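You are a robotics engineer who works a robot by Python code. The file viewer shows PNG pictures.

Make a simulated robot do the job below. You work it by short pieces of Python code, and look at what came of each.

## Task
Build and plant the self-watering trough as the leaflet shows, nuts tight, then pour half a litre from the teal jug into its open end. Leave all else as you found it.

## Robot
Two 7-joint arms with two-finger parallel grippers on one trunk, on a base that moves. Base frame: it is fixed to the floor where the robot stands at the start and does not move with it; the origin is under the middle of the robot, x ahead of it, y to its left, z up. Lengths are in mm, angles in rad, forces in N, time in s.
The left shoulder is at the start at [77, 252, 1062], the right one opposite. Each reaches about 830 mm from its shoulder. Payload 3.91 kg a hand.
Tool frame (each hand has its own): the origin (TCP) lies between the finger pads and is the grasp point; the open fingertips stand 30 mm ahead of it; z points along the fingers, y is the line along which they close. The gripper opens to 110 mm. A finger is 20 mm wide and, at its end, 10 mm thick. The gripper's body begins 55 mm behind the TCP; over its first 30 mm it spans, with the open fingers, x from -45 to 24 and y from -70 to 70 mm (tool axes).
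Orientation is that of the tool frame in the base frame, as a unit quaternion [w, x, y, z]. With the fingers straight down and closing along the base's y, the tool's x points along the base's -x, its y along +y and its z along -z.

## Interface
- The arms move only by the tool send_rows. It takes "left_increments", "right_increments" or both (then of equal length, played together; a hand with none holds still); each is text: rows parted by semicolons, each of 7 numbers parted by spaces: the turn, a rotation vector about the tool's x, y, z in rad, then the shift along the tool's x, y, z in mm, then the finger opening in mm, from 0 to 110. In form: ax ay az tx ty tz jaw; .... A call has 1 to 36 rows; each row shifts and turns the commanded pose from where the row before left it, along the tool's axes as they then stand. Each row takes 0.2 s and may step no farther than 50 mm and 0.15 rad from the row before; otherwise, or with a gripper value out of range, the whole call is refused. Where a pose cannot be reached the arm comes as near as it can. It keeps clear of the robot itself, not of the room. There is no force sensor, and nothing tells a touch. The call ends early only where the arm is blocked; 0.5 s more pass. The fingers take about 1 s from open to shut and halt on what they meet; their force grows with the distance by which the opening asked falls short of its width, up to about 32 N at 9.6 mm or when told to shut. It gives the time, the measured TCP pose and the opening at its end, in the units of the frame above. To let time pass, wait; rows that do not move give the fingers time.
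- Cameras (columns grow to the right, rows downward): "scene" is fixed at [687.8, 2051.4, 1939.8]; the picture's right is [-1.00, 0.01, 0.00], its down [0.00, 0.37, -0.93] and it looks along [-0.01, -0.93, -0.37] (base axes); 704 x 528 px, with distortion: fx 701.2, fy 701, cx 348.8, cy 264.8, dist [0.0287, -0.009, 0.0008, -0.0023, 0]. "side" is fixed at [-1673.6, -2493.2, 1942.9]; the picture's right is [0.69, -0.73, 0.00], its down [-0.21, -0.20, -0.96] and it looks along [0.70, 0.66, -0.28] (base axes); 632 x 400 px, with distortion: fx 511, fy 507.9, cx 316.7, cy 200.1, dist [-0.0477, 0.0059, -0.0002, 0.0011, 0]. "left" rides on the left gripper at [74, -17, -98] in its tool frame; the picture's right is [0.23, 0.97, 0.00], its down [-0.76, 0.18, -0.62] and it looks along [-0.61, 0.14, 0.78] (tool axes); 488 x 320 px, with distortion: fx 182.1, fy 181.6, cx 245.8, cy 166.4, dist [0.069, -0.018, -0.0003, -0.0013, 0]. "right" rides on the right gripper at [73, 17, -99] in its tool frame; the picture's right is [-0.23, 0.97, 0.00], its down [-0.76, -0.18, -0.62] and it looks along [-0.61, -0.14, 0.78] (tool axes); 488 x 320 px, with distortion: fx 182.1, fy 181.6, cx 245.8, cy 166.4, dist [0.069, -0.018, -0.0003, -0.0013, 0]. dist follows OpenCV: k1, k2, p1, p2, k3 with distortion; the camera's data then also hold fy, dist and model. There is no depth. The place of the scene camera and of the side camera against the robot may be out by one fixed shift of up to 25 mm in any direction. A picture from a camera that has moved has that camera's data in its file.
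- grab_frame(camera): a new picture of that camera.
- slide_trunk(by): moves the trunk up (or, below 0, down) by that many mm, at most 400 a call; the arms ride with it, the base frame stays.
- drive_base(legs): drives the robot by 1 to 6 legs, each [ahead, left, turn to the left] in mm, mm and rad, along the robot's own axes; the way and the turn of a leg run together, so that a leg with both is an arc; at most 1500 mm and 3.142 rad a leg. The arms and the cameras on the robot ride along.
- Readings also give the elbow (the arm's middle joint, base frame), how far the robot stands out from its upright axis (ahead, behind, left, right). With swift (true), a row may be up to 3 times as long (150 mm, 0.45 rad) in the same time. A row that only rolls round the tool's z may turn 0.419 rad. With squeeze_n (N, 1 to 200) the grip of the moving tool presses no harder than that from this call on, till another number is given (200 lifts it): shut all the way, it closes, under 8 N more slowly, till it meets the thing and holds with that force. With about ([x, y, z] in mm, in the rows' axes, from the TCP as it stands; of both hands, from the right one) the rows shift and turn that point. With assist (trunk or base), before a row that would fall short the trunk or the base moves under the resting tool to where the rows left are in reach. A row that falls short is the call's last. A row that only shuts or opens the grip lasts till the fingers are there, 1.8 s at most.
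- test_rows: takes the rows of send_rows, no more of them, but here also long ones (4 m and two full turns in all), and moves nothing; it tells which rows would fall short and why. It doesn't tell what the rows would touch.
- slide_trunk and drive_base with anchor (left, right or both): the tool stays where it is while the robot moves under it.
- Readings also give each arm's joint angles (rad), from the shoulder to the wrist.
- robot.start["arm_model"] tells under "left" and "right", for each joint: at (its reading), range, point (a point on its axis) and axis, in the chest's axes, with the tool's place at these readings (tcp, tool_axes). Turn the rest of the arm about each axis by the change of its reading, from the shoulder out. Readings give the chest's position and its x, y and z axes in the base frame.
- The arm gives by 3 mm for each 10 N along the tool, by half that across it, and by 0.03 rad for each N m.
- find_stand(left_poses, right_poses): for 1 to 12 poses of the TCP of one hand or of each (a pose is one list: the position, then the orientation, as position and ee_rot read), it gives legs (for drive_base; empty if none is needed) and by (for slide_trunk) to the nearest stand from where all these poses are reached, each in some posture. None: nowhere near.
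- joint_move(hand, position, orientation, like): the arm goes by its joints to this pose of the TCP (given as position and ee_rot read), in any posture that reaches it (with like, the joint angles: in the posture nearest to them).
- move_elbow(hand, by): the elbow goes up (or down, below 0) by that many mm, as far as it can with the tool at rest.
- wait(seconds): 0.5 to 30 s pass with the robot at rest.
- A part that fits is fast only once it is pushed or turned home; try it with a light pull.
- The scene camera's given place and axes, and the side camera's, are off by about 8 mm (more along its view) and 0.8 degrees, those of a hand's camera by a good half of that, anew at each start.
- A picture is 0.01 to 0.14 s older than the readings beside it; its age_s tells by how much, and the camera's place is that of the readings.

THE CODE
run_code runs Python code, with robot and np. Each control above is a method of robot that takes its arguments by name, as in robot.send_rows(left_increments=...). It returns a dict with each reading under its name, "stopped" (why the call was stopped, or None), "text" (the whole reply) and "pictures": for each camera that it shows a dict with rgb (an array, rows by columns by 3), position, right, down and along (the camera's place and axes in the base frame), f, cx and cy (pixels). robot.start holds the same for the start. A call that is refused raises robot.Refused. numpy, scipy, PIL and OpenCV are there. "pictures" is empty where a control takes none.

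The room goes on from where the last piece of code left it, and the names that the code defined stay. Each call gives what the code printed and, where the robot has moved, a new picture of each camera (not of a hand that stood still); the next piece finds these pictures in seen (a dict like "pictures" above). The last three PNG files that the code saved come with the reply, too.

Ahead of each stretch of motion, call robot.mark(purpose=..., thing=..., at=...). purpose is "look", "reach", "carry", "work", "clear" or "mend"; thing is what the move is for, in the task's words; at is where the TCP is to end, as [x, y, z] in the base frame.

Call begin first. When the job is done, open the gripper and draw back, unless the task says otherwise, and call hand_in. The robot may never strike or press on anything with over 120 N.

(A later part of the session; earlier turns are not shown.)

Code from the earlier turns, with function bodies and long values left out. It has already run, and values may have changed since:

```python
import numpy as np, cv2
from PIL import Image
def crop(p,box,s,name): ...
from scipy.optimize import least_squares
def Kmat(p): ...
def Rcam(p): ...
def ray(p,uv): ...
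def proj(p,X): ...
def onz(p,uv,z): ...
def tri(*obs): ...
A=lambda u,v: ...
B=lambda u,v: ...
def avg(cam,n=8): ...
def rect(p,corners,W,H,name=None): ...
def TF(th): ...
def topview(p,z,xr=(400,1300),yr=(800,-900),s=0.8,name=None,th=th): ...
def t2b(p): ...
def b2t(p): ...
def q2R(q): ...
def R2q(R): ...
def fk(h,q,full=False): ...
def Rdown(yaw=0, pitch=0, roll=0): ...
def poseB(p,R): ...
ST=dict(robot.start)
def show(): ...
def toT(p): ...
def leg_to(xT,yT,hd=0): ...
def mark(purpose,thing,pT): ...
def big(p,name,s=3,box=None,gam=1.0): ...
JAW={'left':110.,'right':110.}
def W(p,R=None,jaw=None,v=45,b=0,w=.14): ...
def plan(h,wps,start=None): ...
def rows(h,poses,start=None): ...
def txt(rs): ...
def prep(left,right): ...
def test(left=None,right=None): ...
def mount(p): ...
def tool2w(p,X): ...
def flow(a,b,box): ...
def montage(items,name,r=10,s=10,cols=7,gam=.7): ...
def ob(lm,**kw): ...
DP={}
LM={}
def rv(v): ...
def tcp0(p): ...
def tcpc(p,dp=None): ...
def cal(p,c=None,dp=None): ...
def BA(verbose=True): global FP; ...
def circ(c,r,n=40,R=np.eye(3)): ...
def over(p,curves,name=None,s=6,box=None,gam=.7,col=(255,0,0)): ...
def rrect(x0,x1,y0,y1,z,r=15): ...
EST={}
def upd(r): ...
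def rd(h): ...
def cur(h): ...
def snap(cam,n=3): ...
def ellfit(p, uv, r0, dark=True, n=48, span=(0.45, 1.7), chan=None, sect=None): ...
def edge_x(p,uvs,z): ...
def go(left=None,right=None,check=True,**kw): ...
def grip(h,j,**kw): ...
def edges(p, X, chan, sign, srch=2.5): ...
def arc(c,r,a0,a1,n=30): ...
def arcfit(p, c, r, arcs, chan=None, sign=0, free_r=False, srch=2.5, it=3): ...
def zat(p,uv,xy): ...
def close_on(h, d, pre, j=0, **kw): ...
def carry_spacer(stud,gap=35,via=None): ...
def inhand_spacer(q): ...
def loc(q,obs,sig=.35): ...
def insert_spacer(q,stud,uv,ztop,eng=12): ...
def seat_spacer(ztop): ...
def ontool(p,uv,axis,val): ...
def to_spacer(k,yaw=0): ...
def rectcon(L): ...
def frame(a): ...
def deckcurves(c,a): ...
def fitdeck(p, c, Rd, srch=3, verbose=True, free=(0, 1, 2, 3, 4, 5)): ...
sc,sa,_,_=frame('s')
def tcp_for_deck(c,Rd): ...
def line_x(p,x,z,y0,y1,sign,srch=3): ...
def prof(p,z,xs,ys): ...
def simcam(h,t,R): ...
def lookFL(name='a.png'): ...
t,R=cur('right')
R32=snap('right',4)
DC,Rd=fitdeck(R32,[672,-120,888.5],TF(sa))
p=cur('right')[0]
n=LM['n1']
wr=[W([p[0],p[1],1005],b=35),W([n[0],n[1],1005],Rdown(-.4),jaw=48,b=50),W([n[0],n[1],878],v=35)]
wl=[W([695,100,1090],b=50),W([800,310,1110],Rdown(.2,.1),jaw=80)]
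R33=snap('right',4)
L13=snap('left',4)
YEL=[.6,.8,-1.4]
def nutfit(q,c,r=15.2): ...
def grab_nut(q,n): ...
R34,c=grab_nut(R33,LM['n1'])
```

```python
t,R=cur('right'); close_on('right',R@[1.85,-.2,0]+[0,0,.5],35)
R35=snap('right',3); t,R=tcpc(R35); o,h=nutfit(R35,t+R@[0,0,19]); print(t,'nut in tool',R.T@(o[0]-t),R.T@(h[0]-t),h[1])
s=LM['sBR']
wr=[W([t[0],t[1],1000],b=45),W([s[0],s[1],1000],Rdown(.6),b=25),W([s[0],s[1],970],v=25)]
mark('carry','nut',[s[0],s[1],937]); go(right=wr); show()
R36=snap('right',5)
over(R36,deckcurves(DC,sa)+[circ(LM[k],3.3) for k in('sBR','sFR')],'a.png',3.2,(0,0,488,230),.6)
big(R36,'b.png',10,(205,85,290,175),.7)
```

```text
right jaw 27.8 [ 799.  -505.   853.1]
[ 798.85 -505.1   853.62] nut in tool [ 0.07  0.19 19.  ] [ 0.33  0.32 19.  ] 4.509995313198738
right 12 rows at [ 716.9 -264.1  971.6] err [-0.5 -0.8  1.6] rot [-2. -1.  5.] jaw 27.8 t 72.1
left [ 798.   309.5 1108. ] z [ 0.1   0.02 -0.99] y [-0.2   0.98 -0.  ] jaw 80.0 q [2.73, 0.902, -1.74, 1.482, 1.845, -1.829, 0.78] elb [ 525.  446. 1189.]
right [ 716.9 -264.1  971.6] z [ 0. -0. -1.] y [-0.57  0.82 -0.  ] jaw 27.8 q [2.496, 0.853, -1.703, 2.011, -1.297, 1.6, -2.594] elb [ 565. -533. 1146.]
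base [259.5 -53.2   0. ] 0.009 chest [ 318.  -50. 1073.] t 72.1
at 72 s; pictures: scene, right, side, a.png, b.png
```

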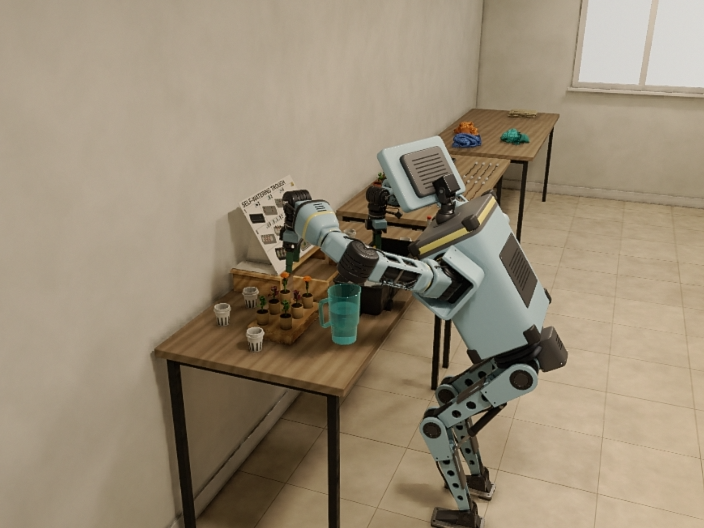

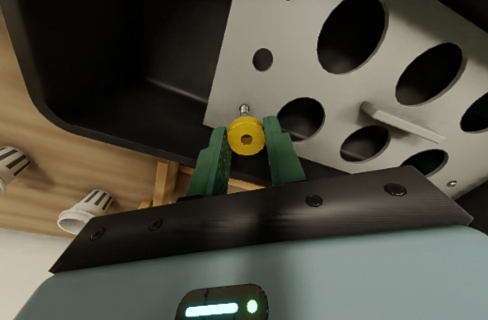

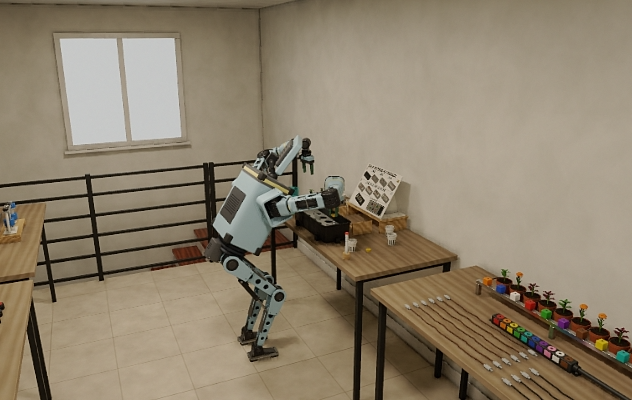

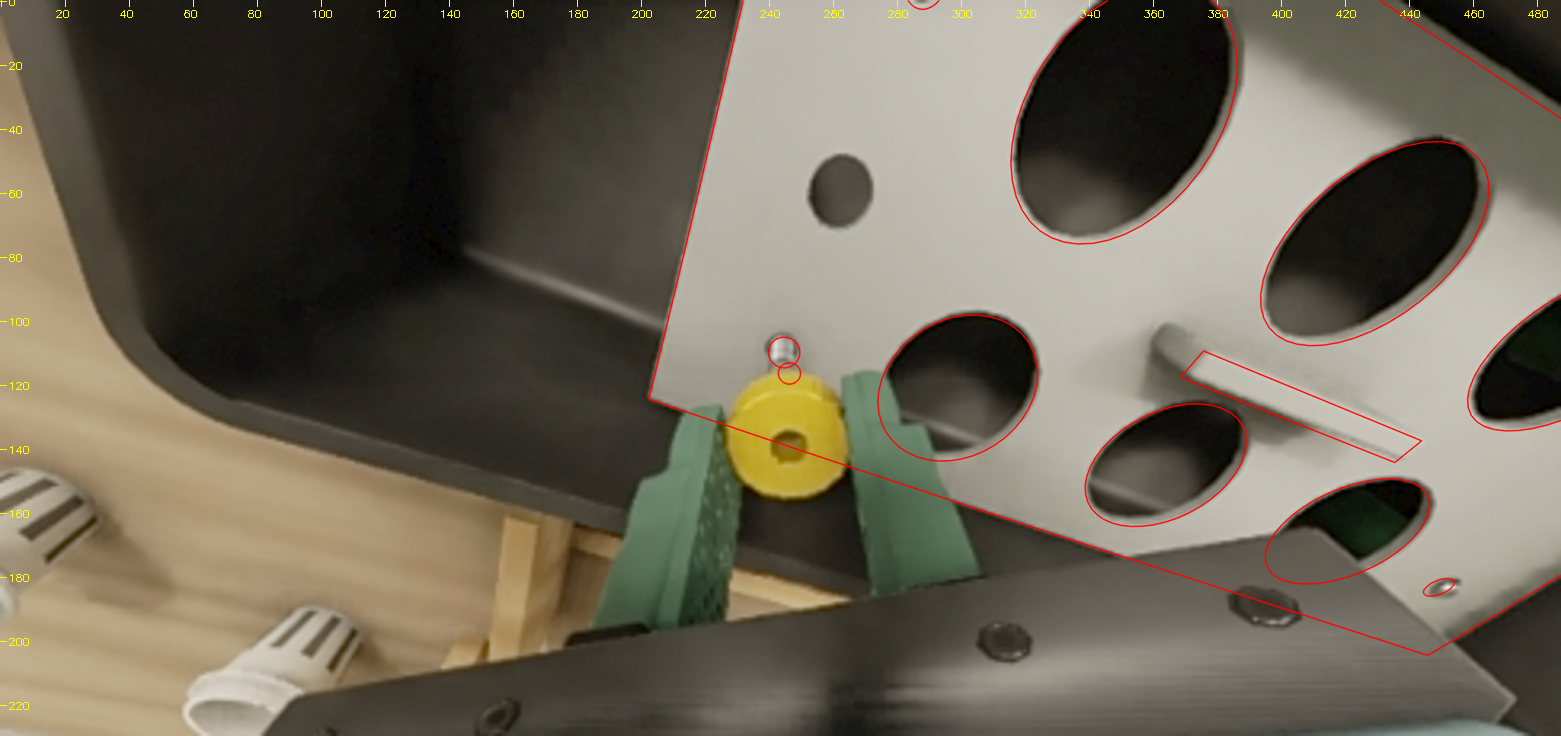

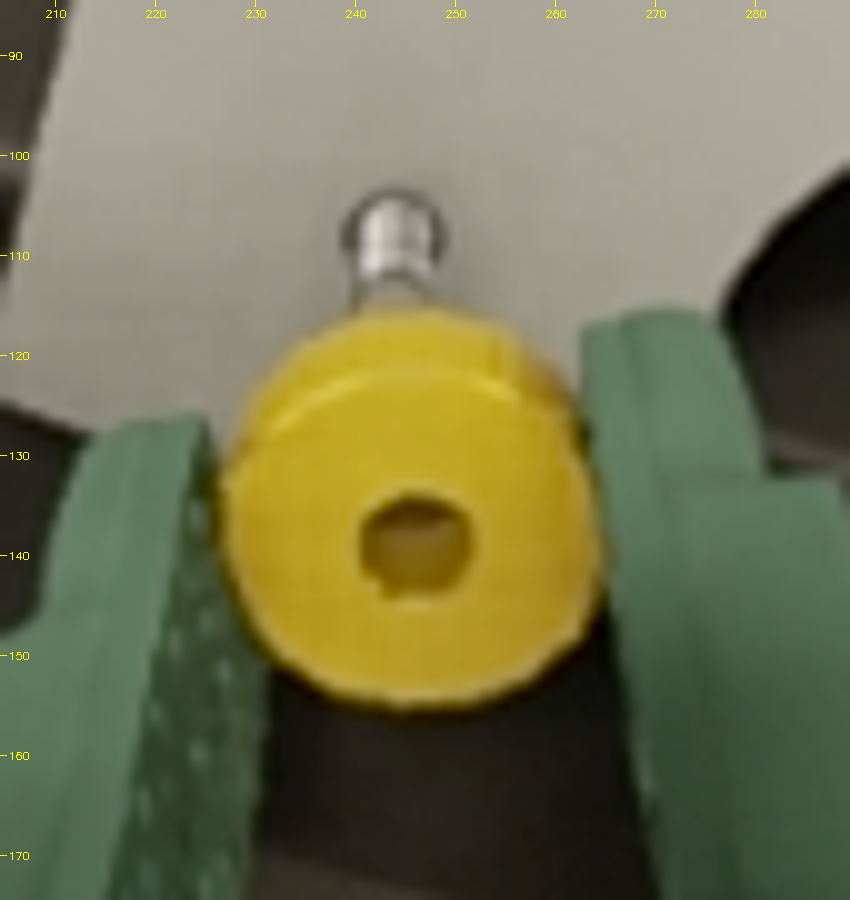

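```python
DC=np.array([672.0,-120.0,888.5]); DA=.0063
def dk(x,y,z=0): return DC+TF(DA)@np.array([x,y,z],float)
HOLES=[(x,y,26) for x in(-38,38) for y in(-85,0,85)]+[(0,-144.4,8.5)]
def selfmask(p,u,rad=24):
    # true where a pixel is clear of the gripper and of what it holds
    im=p['rgb'].astype(int); ui=np.clip(u.round().astype(int),0,[487,319])
    gre=((im[...,1]-im[...,0]>8)&(im[...,1]-im[...,2]>6))|(im[...,0]+im[...,1]-2*im[...,2]>95)
    gre=cv2.dilate(gre.astype(np.uint8),np.ones((9,9)))>0
    lim=(216-(u[:,0]-90)*.158 if p['cam']=='right' else 167+(u[:,0]-105)*.155)-12
    return (u[:,0]>3)&(u[:,0]<484)&(u[:,1]>3)&(u[:,1]<lim)&~gre[ui[:,1],ui[:,0]]
def locdeck(p,holes=None,show=None,sig=.3):
    dp=DP.get(p['id'],np.zeros(6)).copy()
    for it in range(4):
        DP[p['id']]=dp; q=cal(p); cam=q['position']; Xs=[];Es=[];Ns=[]; segs=[]
        for x,y,r in holes or HOLES:
            c=dk(x,y); a=np.degrees(np.arctan2(cam[1]-c[1],cam[0]-c[0])); far=np.linalg.norm((cam-c)[:2])
            if far>220: continue
            segs.append(arc(c,r,a-80,a+80,24) if far>r else arc(c,r,0,350,24))
        for a_,b_ in(((-76.6,-178),(-76.6,178)),((76.6,-178),(76.6,178)),((-73,-181),(73,-181)),((-73,181),(73,181))):
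            X=np.linspace(dk(*a_),dk(*b_),50); X=X[np.linalg.norm((X-cam)[:,:2],axis=1)<170]
            if len(X)>3:
                u=proj(q,X); P=cam+(X-cam)*((cam[2]-938)/(cam[2]-DC[2])); X=X[(P[:,0]>589)&(P[:,0]<757)&(P[:,1]<69)]
            if len(X)>3: segs.append(X)
        for X in segs:
            u=proj(q,X); E,w=edges(p,X,[.33,.33,.33],0,3 if it<2 else 1.2); t=np.gradient(u,axis=0);t/=np.linalg.norm(t,axis=1)[:,None]+1e-9
            ok=selfmask(p,u)&(w>1.2); Xs.append(X[ok]);Es.append(E[ok]);Ns.append(np.c_[t[:,1],-t[:,0]][ok])
        Xs,Es,Ns=map(np.vstack,(Xs,Es,Ns))
        f=lambda x: np.r_[((proj(cal(p,None,x),Xs)-Es)*Ns).sum(1)/sig,x/[1.5,1.5,1,1,1,1]*2]
        s=least_squares(f,dp,loss='cauchy',f_scale=1.5); dp=s.x
    DP[p['id']]=dp; EST[p['cam']]=tcpc(p); print('locdeck',dp,'n',len(Xs),'res',(np.median(np.abs(s.fun[:-6]))*sig).round(2),'tcp',tcpc(p)[0])
    if show: over(p,[x[None] for x in Xs],show,3.2,(0,0,488,230),.6)
    return tcpc(p)
t,R=locdeck(R36,show='a.png'); q=cal(R36)
base=arcfit(R36,onz(q,(244,108.2),888.5),5,[(120,300)],[1,1,1],0,False,srch=.8,it=2)[0]; tip=onz(q,(243.8,115),905.4)
print('base',base,onz(q,(244,108.2),888.5),'tip',tip,'model',dk(44.85,-144.4))
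o,h=nutfit(R36,t+R@[0,0,19.5]); print('nut',o,h,R.T@(o[0]-t),R.T@(h[0]-t))
```

```text
locdeck [ 0.76  1.06  0.   -0.1   0.06  0.54] n 146 res 0.1 tcp [ 716.47 -263.09  971.72]
base [ 717.65 -264.88  888.5 ] [ 717.78 -264.82  888.5 ] tip [ 717.81 -264.85  905.4 ] model [ 717.76 -264.11  888.5 ]
nut (array([ 716.  , -262.97,  952.22]), np.float64(14.69630298066253), 0.19) (array([ 716.08, -263.14,  952.22]), np.float64(4.376413587857292), 0.08) [ 0.33  0.39 19.5 ] [ 0.35  0.21 19.5 ]
at 72 s; pictures: a.png
```

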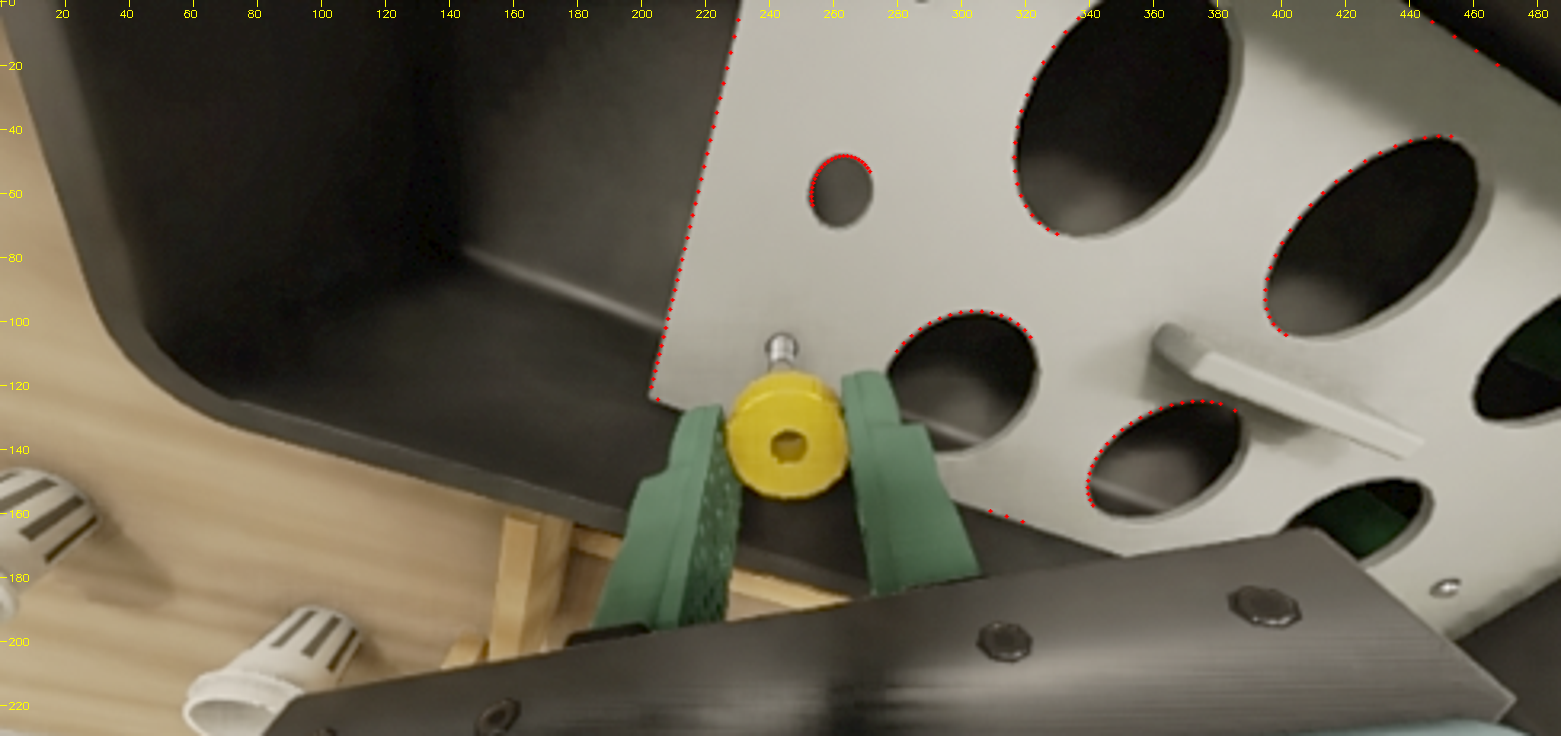

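```python
STUD=np.array([717.8,-264.85,905.4]); NUT=np.array([.35,.28,19.5])
def aim_nut(gap,Rn=None,v=15):
    t,R=cur('right'); Rn=R if Rn is None else Rn
    tgt=STUD+[0,0,13.5+gap]-Rn@NUT; go(right=[W(tgt,Rn,v=v)])
    q=snap('right',4); t,R=locdeck(q); n=t+R@NUT
    h=arcfit(q,n,4.4,[(0,350)],[1,1,0],0,False,srch=2.5)[0]
    print('nut-stud',(n-STUD).round(2),'seen',(h-STUD).round(2),'tilt',(R[:2,2]*1000).round(0)); return q
mark('work','nut',STUD+[0,0,17])
R37=aim_nut(3,Rdown(.6))
big(R37,'b.png',10,(205,85,290,175),.7)
```

```text
right 3 rows at [ 718.7 -265.9  942.1] err [ 0.4 -1.   0.7] rot [-3.  1.  3.] jaw 27.8 t 73.1
locdeck [ 1.06  0.85  0.31 -0.23  0.12  0.26] n 130 res 0.1 tcp [ 718.76 -264.35  941.54]
nut-stud [ 0.48  0.49 16.64] seen [ 0.57  0.44 16.64] tilt [-1. -2.]
at 73 s; pictures: scene, right, side, b.png
```

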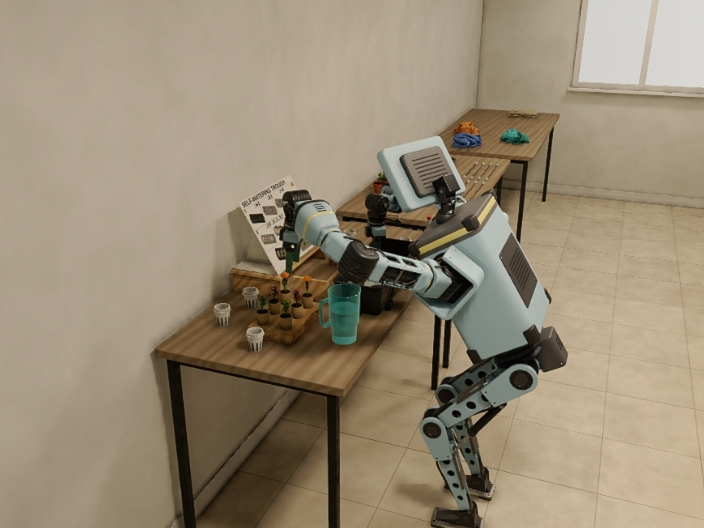

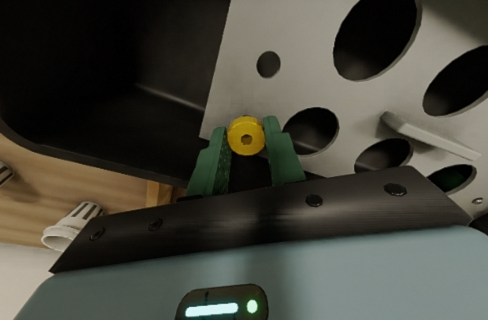

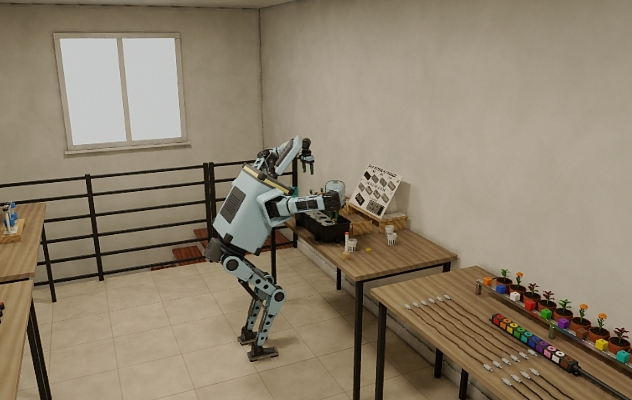

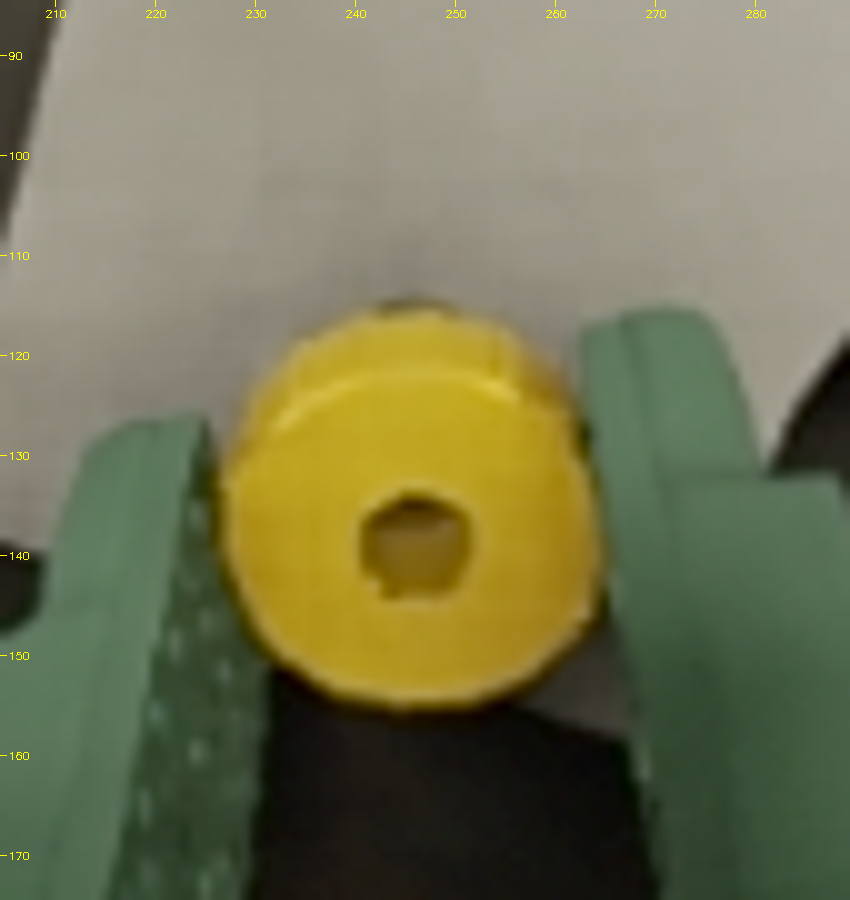

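```python
R38=aim_nut(-4,None,4)
big(R38,'b.png',10,(205,85,290,175),.7)
```

```text
right 2 rows at [ 718.9 -265.2  932.3] err [ 0.7 -0.4 -2.1] rot [-0. -2. -9.] jaw 27.8 t 73.9
locdeck [-0.07  0.91  0.79 -0.01  0.14  0.2 ] n 126 res 0.11 tcp [ 717.87 -264.64  933.76]
nut-stud [-0.38  0.19  8.86] seen [-0.32  0.07  8.86] tilt [ 0. -3.]
at 74 s; pictures: scene, right, side, b.png
```

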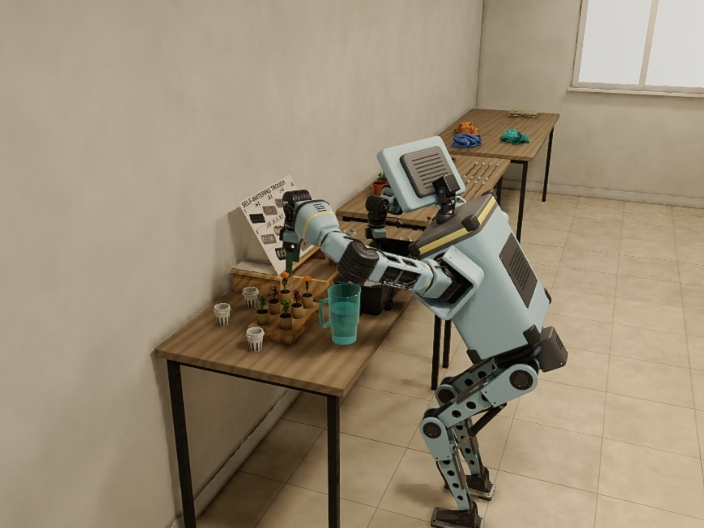

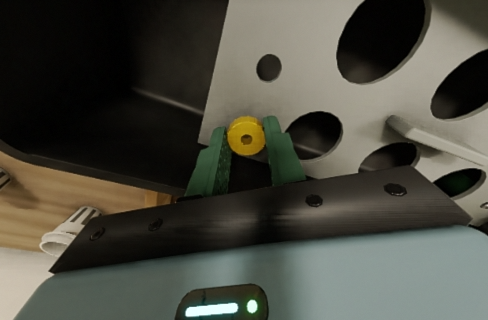

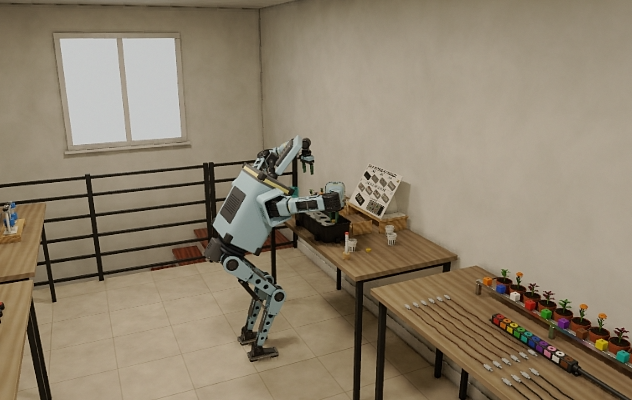

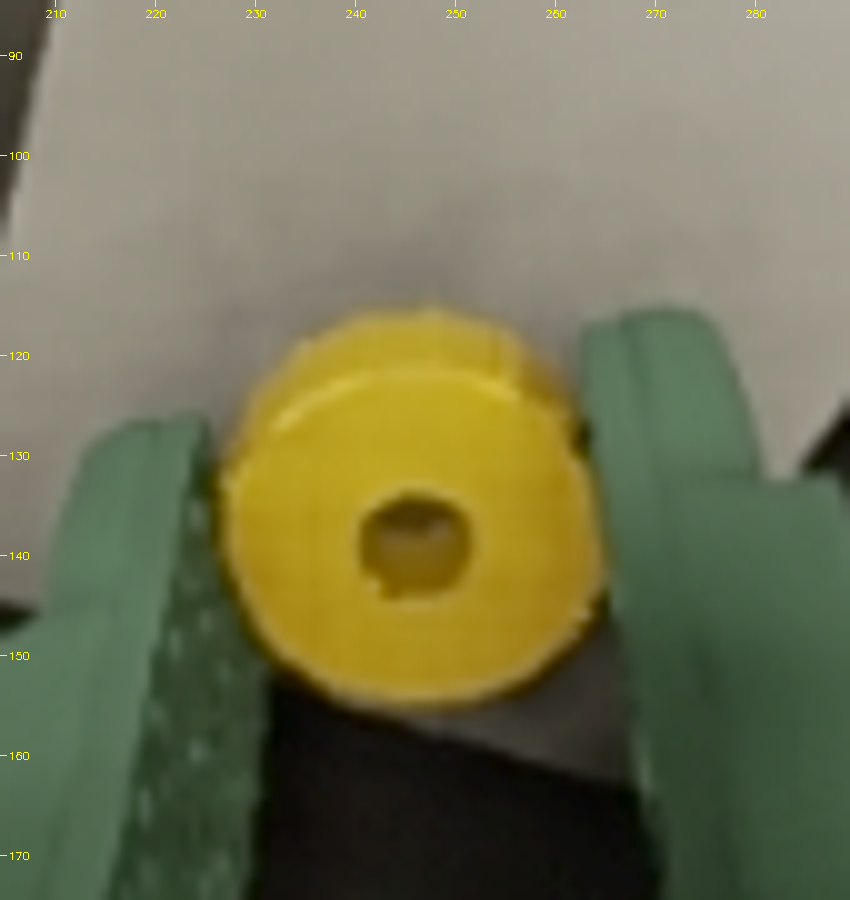

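```python
def state(name=None):
    q=snap('right',4); t,R=locdeck(q); n=t+R@NUT
    h=arcfit(q,n,4.4,[(0,350)],[1,1,0],0,False,srch=2.5)[0]
    print('nut top z',n[2].round(2),'off',(n-STUD)[:2].round(2),'hole in tool',(R.T@(h-t)).round(2),'tilt',(R[:2,2]*1000).round(0),'yaw',round(float(np.arctan2(-R[0,1],R[1,1])),3),'q7',ST['right_joint angles'][6],'jaw',ST['right_opening'])
    if name: big(q,name,9,(205,95,290,175),.7)
    return q
t,R=cur('right'); go(right=[W(t+[.2,-.1,-3.5],v=4)])
R39=state('a.png')
```

```text
right 1 rows at [ 717.8 -266.   928.8] err [-0.2 -1.2 -1.5] rot  jaw 27.8 t 74.6
locdeck [ 1.14  0.64  0.17 -0.29  0.09  1.31] n 124 res 0.19 tcp [ 718.3  -264.88  928.68]
nut top z 909.19 off [0.02 0.01] hole in tool [ 0.5   0.26 19.5 ] tilt [-1.  0.] yaw 0.596 q7 -2.576 jaw 27.8
at 75 s; pictures: scene, right, side, a.png
```

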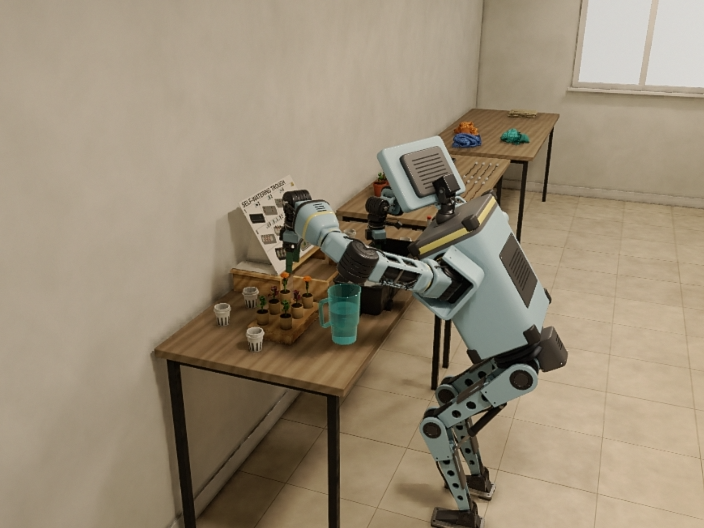

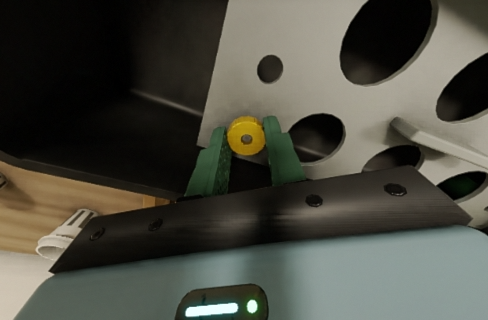

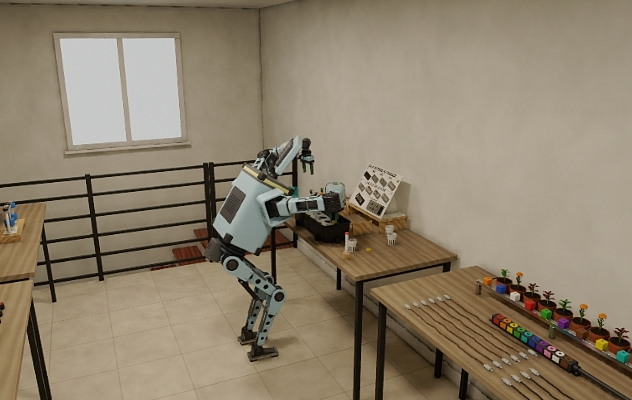

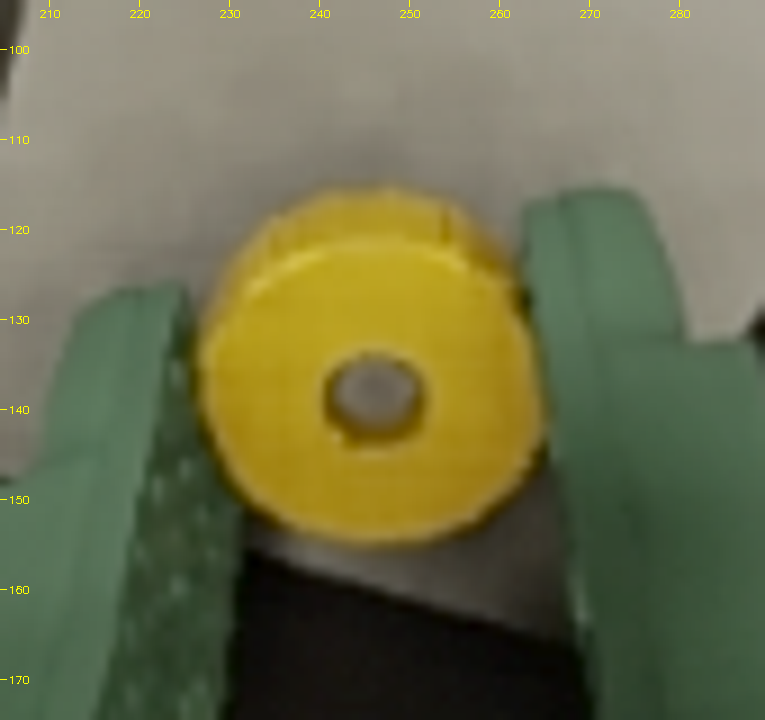

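```python
t,R=cur('right'); go(right=[W(t+[0,0,-4],v=4)])
R40=state('a.png')
```

```text
right 1 rows at [ 717.8 -266.   928.8] err [-0.5 -1.1  4.1] rot  jaw 27.4 t 75.0
locdeck [ 1.17  0.62  0.17 -0.26  0.04  1.03] n 124 res 0.19 tcp [ 718.29 -264.88  928.64]
nut top z 909.14 off [0.02 0.01] hole in tool [ 0.5   0.26 19.5 ] tilt [-1.  0.] yaw 0.596 q7 -2.578 jaw 27.4
at 75 s; pictures: scene, side, a.png
```

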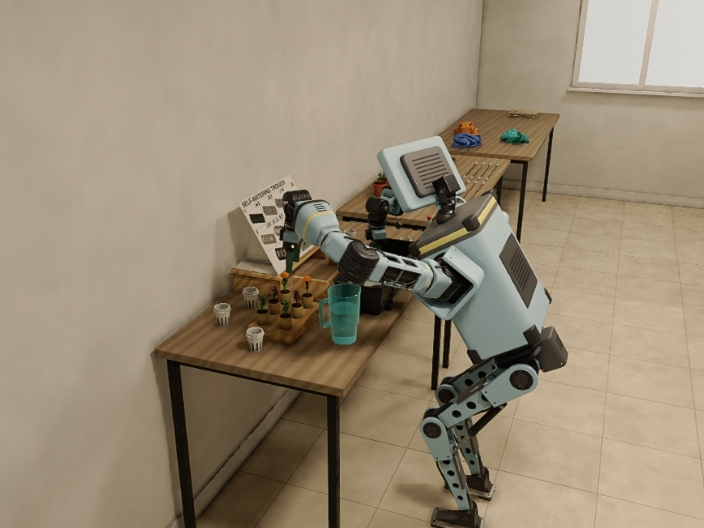

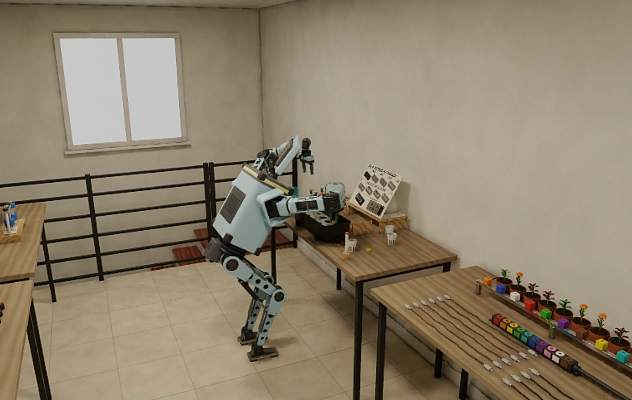

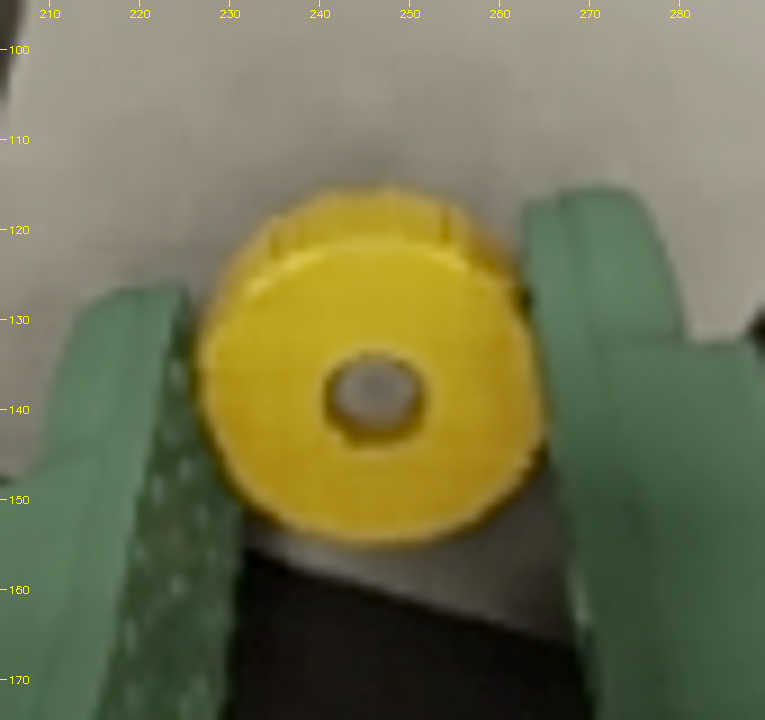

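```python
def roll(h,ang,jaw=None,**kw):
    n=int(np.ceil(abs(ang)/.41)); j=JAW[h] if jaw is None else jaw
    rs=txt([[0,0,ang/n,0,0,0,j]]*n)
    t=robot.test_rows(**{h+'_increments':rs})
    if 'every row is in reach' not in t['text']: raise Exception('not moved: '+t['text'])
    r=upd(robot.send_rows(**{h+'_increments':rs},**kw)); JAW[h]=j; return r
mark('work','nut',cur('right')[0]-[0,0,3])
roll('right',3.14)
R41=state('a.png');show()
```

```text
locdeck [-0.1   0.73 -0.59 -0.34 -6.5  -0.12] n 92 res 0.12 tcp [ 717.99 -264.62  928.01]
nut top z 908.51 off [0.78 0.22] hole in tool [ 0.46 -0.39 19.5 ] tilt [7. 1.] yaw -2.54 q7 0.531 jaw 27.4
left [ 797.2  311.6 1109.5] z [ 0.1   0.01 -0.99] y [-0.2   0.98 -0.01] jaw 80.0 q [2.737, 0.901, -1.737, 1.477, 1.847, -1.834, 0.778] elb [ 524.  447. 1185.]
right [ 718.  -264.6  928. ] z [ 0.01  0.   -1.  ] y [ 0.57 -0.82  0.  ] jaw 27.4 q [2.592, 0.84, -1.943, 2.04, -1.314, 1.415, 0.531] elb [ 561. -530. 1158.]
base [259.5 -53.1   0. ] 0.009 chest [ 319.  -50. 1070.] t 77.1
at 77 s; pictures: scene, right, side, a.png
```

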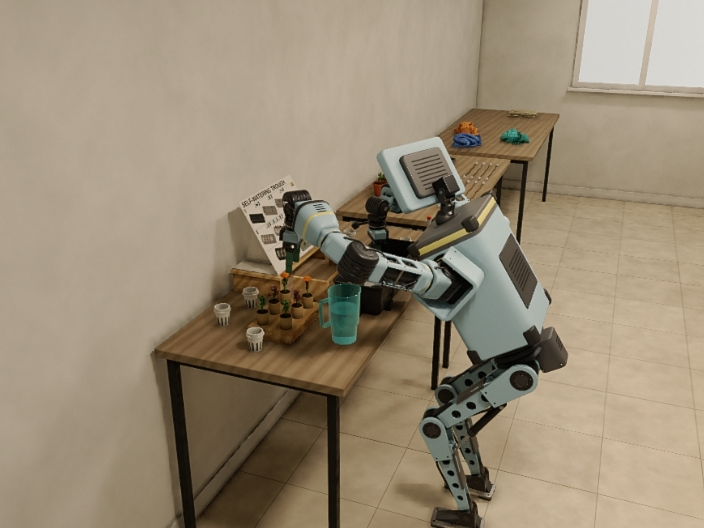

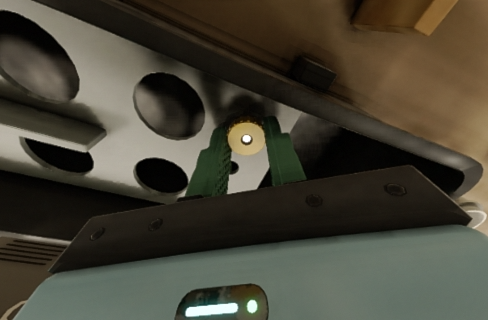

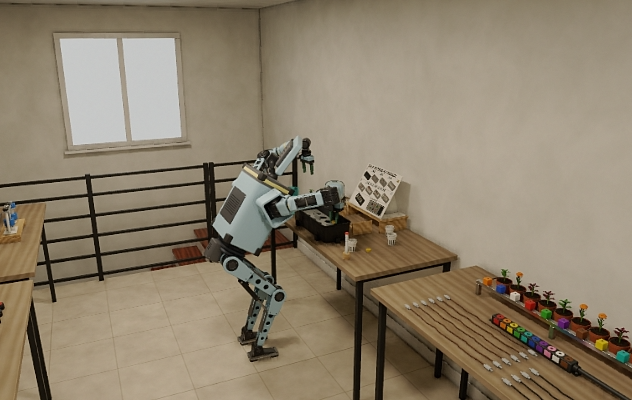

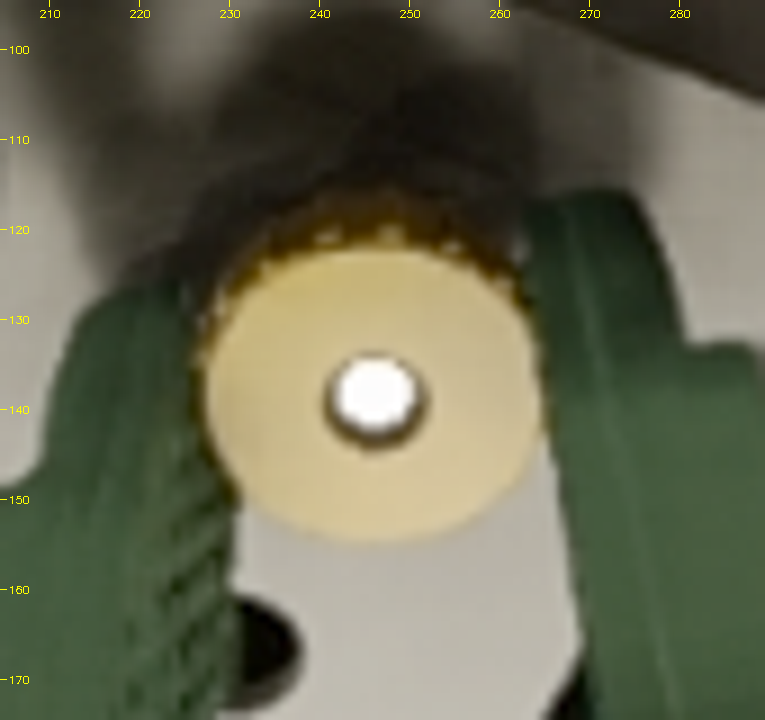

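```python
roll('right',2.35)
R42=state('a.png');show()
```

```text
locdeck [-0.04  1.07 -0.7  -0.2   0.18  0.66] n 117 res 0.2 tcp [ 718.14 -264.11  927.07]
nut top z 907.57 off [-0.02  0.43] hole in tool [ 0.51  0.39 19.5 ] tilt [-1. -1.] yaw 1.388 q7 2.864 jaw 27.4
left [ 797.   311.5 1109.5] z [ 0.1   0.01 -0.99] y [-0.2   0.98 -0.01] jaw 80.0 q [2.738, 0.899, -1.737, 1.475, 1.848, -1.836, 0.778] elb [ 527.  447. 1185.]
right [ 718.1 -264.1  927.1] z [-0. -0. -1.] y [-0.98  0.18  0.  ] jaw 27.4 q [2.679, 0.812, -2.053, 2.037, -1.271, 1.353, 2.864] elb [ 557. -522. 1171.]
base [259.5 -53.2   0. ] 0.009 chest [ 319.  -49. 1070.] t 78.8
at 79 s; pictures: scene, right, side, a.png
```

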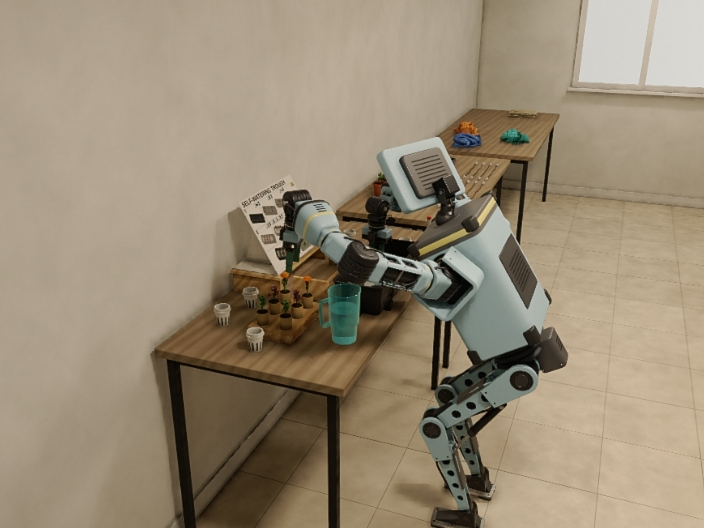

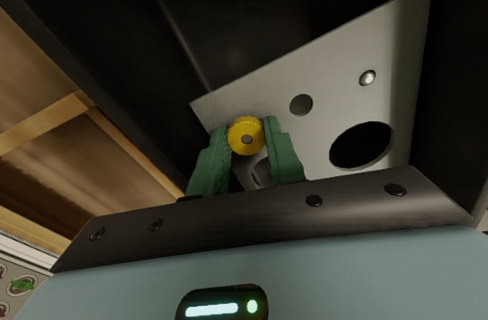

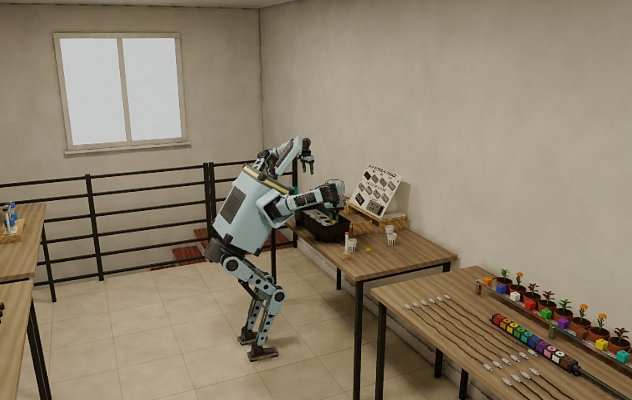

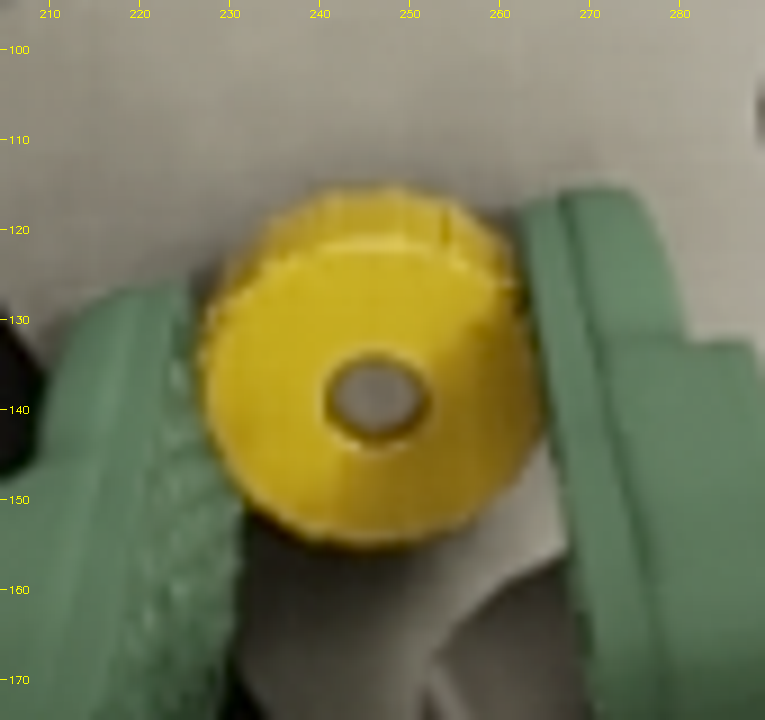

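```python
def stroke(ang=5.6,back=None,dz=0,h='right',op=36):
    back=ang if back is None else back
    nb=int(np.ceil(back/.41)); n=int(np.ceil(ang/.41))
    rs=[[0]*6+[op]]+[[0,0,-back/nb,0,0,0,op]]*nb+([[0,0,0,0,0,dz,op]] if dz else [])+[[0]*6+[0]]+[[0,0,ang/n,0,0,0,0]]*n
    t=robot.test_rows(**{h+'_increments':txt(rs)})
    if 'every row is in reach' not in t['text']: raise Exception('not moved: '+t['text'])
    upd(robot.send_rows(**{h+'_increments':txt(rs)})); JAW[h]=0
def tip(q):
    # stud tip position in the picture, against the nut's bore
    return big(q,None,9,(215,105,280,165),.7)
stroke()
R43=state();show()
Image.fromarray(np.hstack([tip(R42),tip(R43)])).save('a.png')
```

```text
locdeck [-0.22  0.53 -1.08 -0.23  5.33 -0.19] n 117 res 0.18 tcp [ 718.13 -265.28  923.  ]
nut top z 903.5 off [-0.1  -0.81] hole in tool [-2.66 -0.02 19.48] tilt [-5. -4.] yaw 1.392 q7 2.866 jaw 27.8
left [ 797.   311.  1107.7] z [ 0.1   0.02 -0.99] y [-0.2   0.98 -0.  ] jaw 80.0 q [2.742, 0.901, -1.751, 1.478, 1.852, -1.827, 0.777] elb [ 526.  448. 1187.]
right [ 718.1 -265.3  923. ] z [-0.01 -0.   -1.  ] y [-0.98  0.18  0.  ] jaw 27.8 q [2.674, 0.81, -2.058, 2.042, -1.281, 1.346, 2.866] elb [ 559. -523. 1175.]
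base [259.5 -53.2   0. ] 0.009 chest [ 319.  -49. 1072.] t 86.8
at 87 s; pictures: scene, side, a.png
```

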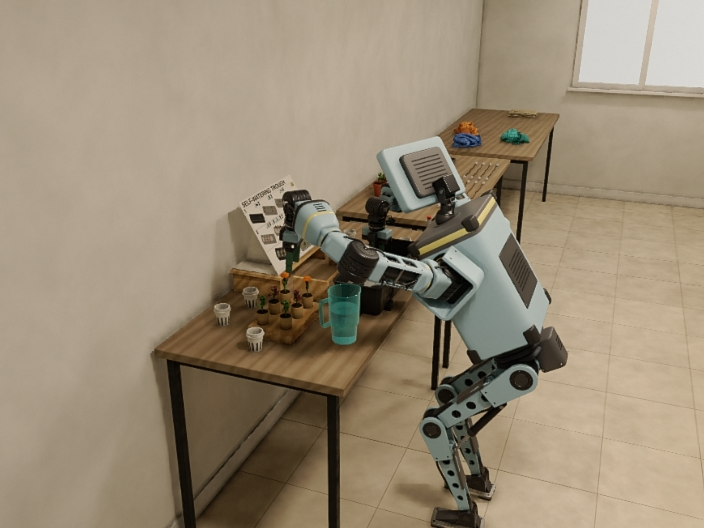

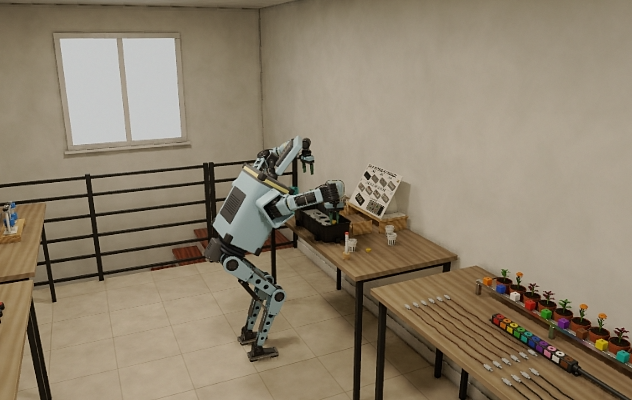

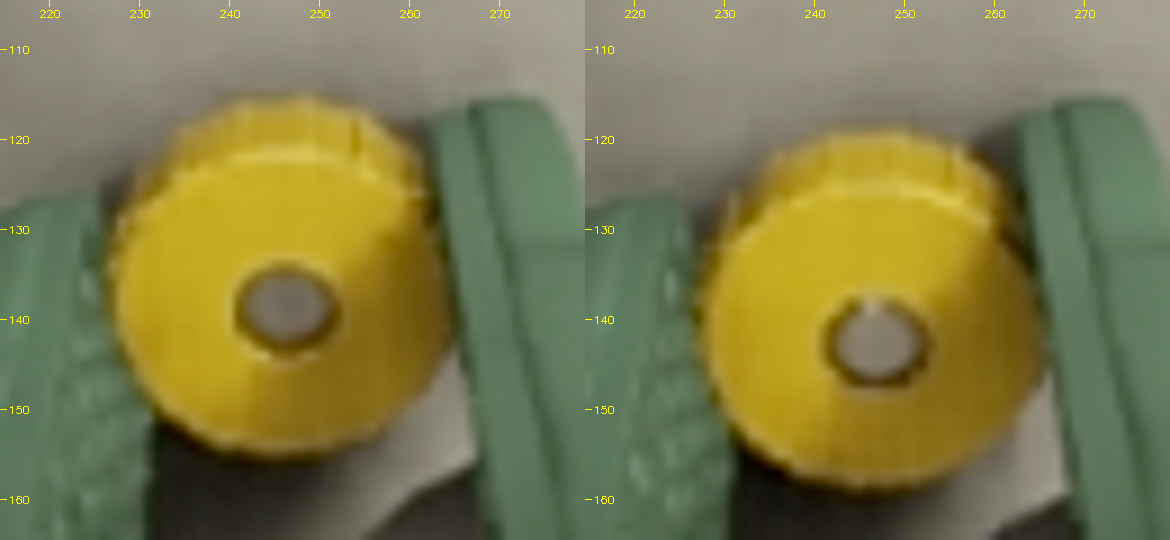

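```python
def stroke(ang=5.6,back=None,d=None,h='right',op=36):
    back=ang if back is None else back
    nb=int(np.ceil(back/.41)); n=int(np.ceil(ang/.41))
    first=[0]*6+[op]
    rs=[first]+[[0,0,-back/nb,0,0,0,op]]*nb
    if d is not None:
        R=cur(h)[1]@rv([0,0,-back]); rs+=[[0,0,0,*(R.T@np.array(d,float)),op-4]]
    rs+=[[0]*6+[0]]+[[0,0,ang/n,0,0,0,0]]*n
    t=robot.test_rows(**{h+'_increments':txt(rs)})
    if 'every row is in reach' not in t['text']: raise Exception('not moved: '+t['text'])
    upd(robot.send_rows(**{h+'_increments':txt(rs)})); JAW[h]=0
stroke(d=[.6,.6,0])
R44=state()
Image.fromarray(np.hstack([tip(R43),tip(R44)])).save('a.png')
```

```text
locdeck [-0.55  1.12 -0.14 -0.22  0.33  0.16] n 121 res 0.11 tcp [ 718.12 -265.1   926.69]
nut top z 907.19 off [-0.06 -0.6 ] hole in tool [ 0.18  0.49 19.5 ] tilt [-2. -3.] yaw 1.386 q7 2.868 jaw 27.3
at 94 s; pictures: scene, side, a.png
```

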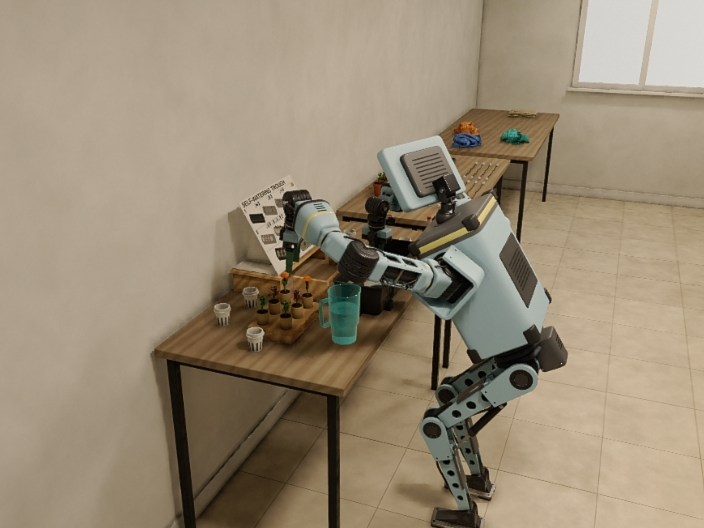

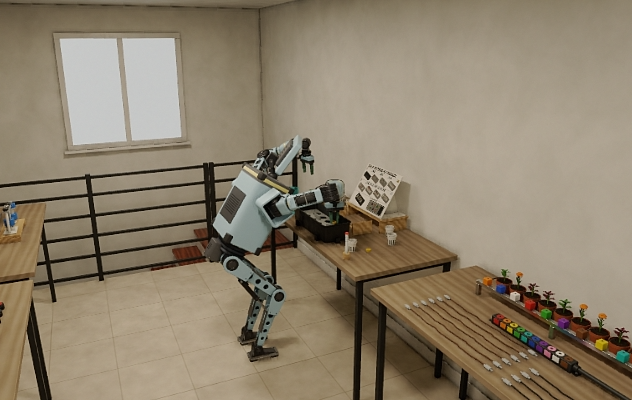

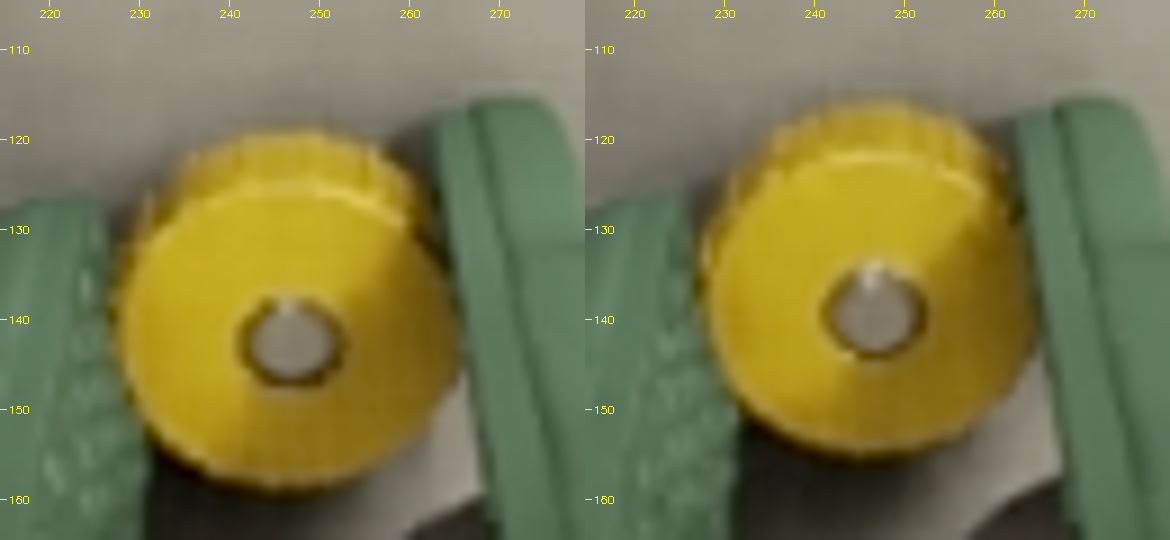

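```python
def protr(q):
    c=cal(q); t,R=c['tcp']; cam=c['position']; z=904.5
    n0=t+R@[0,0,t[2]-z]; a=np.degrees(np.arctan2(*(n0-cam)[1::-1]))
    n0=np.array([*STUD[:2],z])
    o=arcfit(q,n0,14.7,[(a-55,a+55)],YEL,0,False,srch=3.5)[0]
    # stud tip: centroid of the grey disc
    u=proj(c,o)[0]; x0,y0=int(u[0])-8,int(u[1])-8; im=cv2.resize(q['rgb'][y0:y0+18,x0:x0+18],None,fx=8,fy=8,interpolation=cv2.INTER_CUBIC).astype(float)
    w=np.clip(im[...,2]-.62*np.percentile(im[...,2],92),0,None)>0; w&=im[...,2]>.6*im[...,0]
    ys,xs=np.nonzero(w); far=y0+(np.percentile(ys,99.5)+.5)/8-.5; cu=x0+(xs.mean()+.5)/8-.5
    X=onz(c,(cu,far),z); d=(o-cam)[:2]; k=np.linalg.norm(d)/(cam[2]-z); d/=np.linalg.norm(d)
    return round(float(((X-o)[:2]@d-3.2)/k),2), (o-STUD)[:2].round(2)
for q in(R39,R40,R42,R43,R44): print(protr(q))
```

```text
(-4.4, array([2.64, 1.04]))
(-4.25, array([2.65, 1.01]))
(-2.81, array([1.1 , 1.95]))
(-0.47, array([0.91, 1.31]))
(0.37, array([0.66, 0.51]))
at 94 s; pictures: none, as the robot has not moved
```

```python
stroke()
R45=state();print(protr(R45))
Image.fromarray(np.hstack([tip(R44),tip(R45)])).save('a.png')
```

```text
locdeck [ 0.27  2.41 -0.32 -0.29  0.32  5.77] n 121 res 0.11 tcp [ 718.3  -264.85  926.88]
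nut top z 907.38 off [ 0.06 -0.31] hole in tool [ 1.28  0.47 19.5 ] tilt [-5. -1.] yaw 1.39 q7 2.866 jaw 27.2
(1.35, array([ 0.27, -0.18]))
at 102 s; pictures: scene, side, a.png
```

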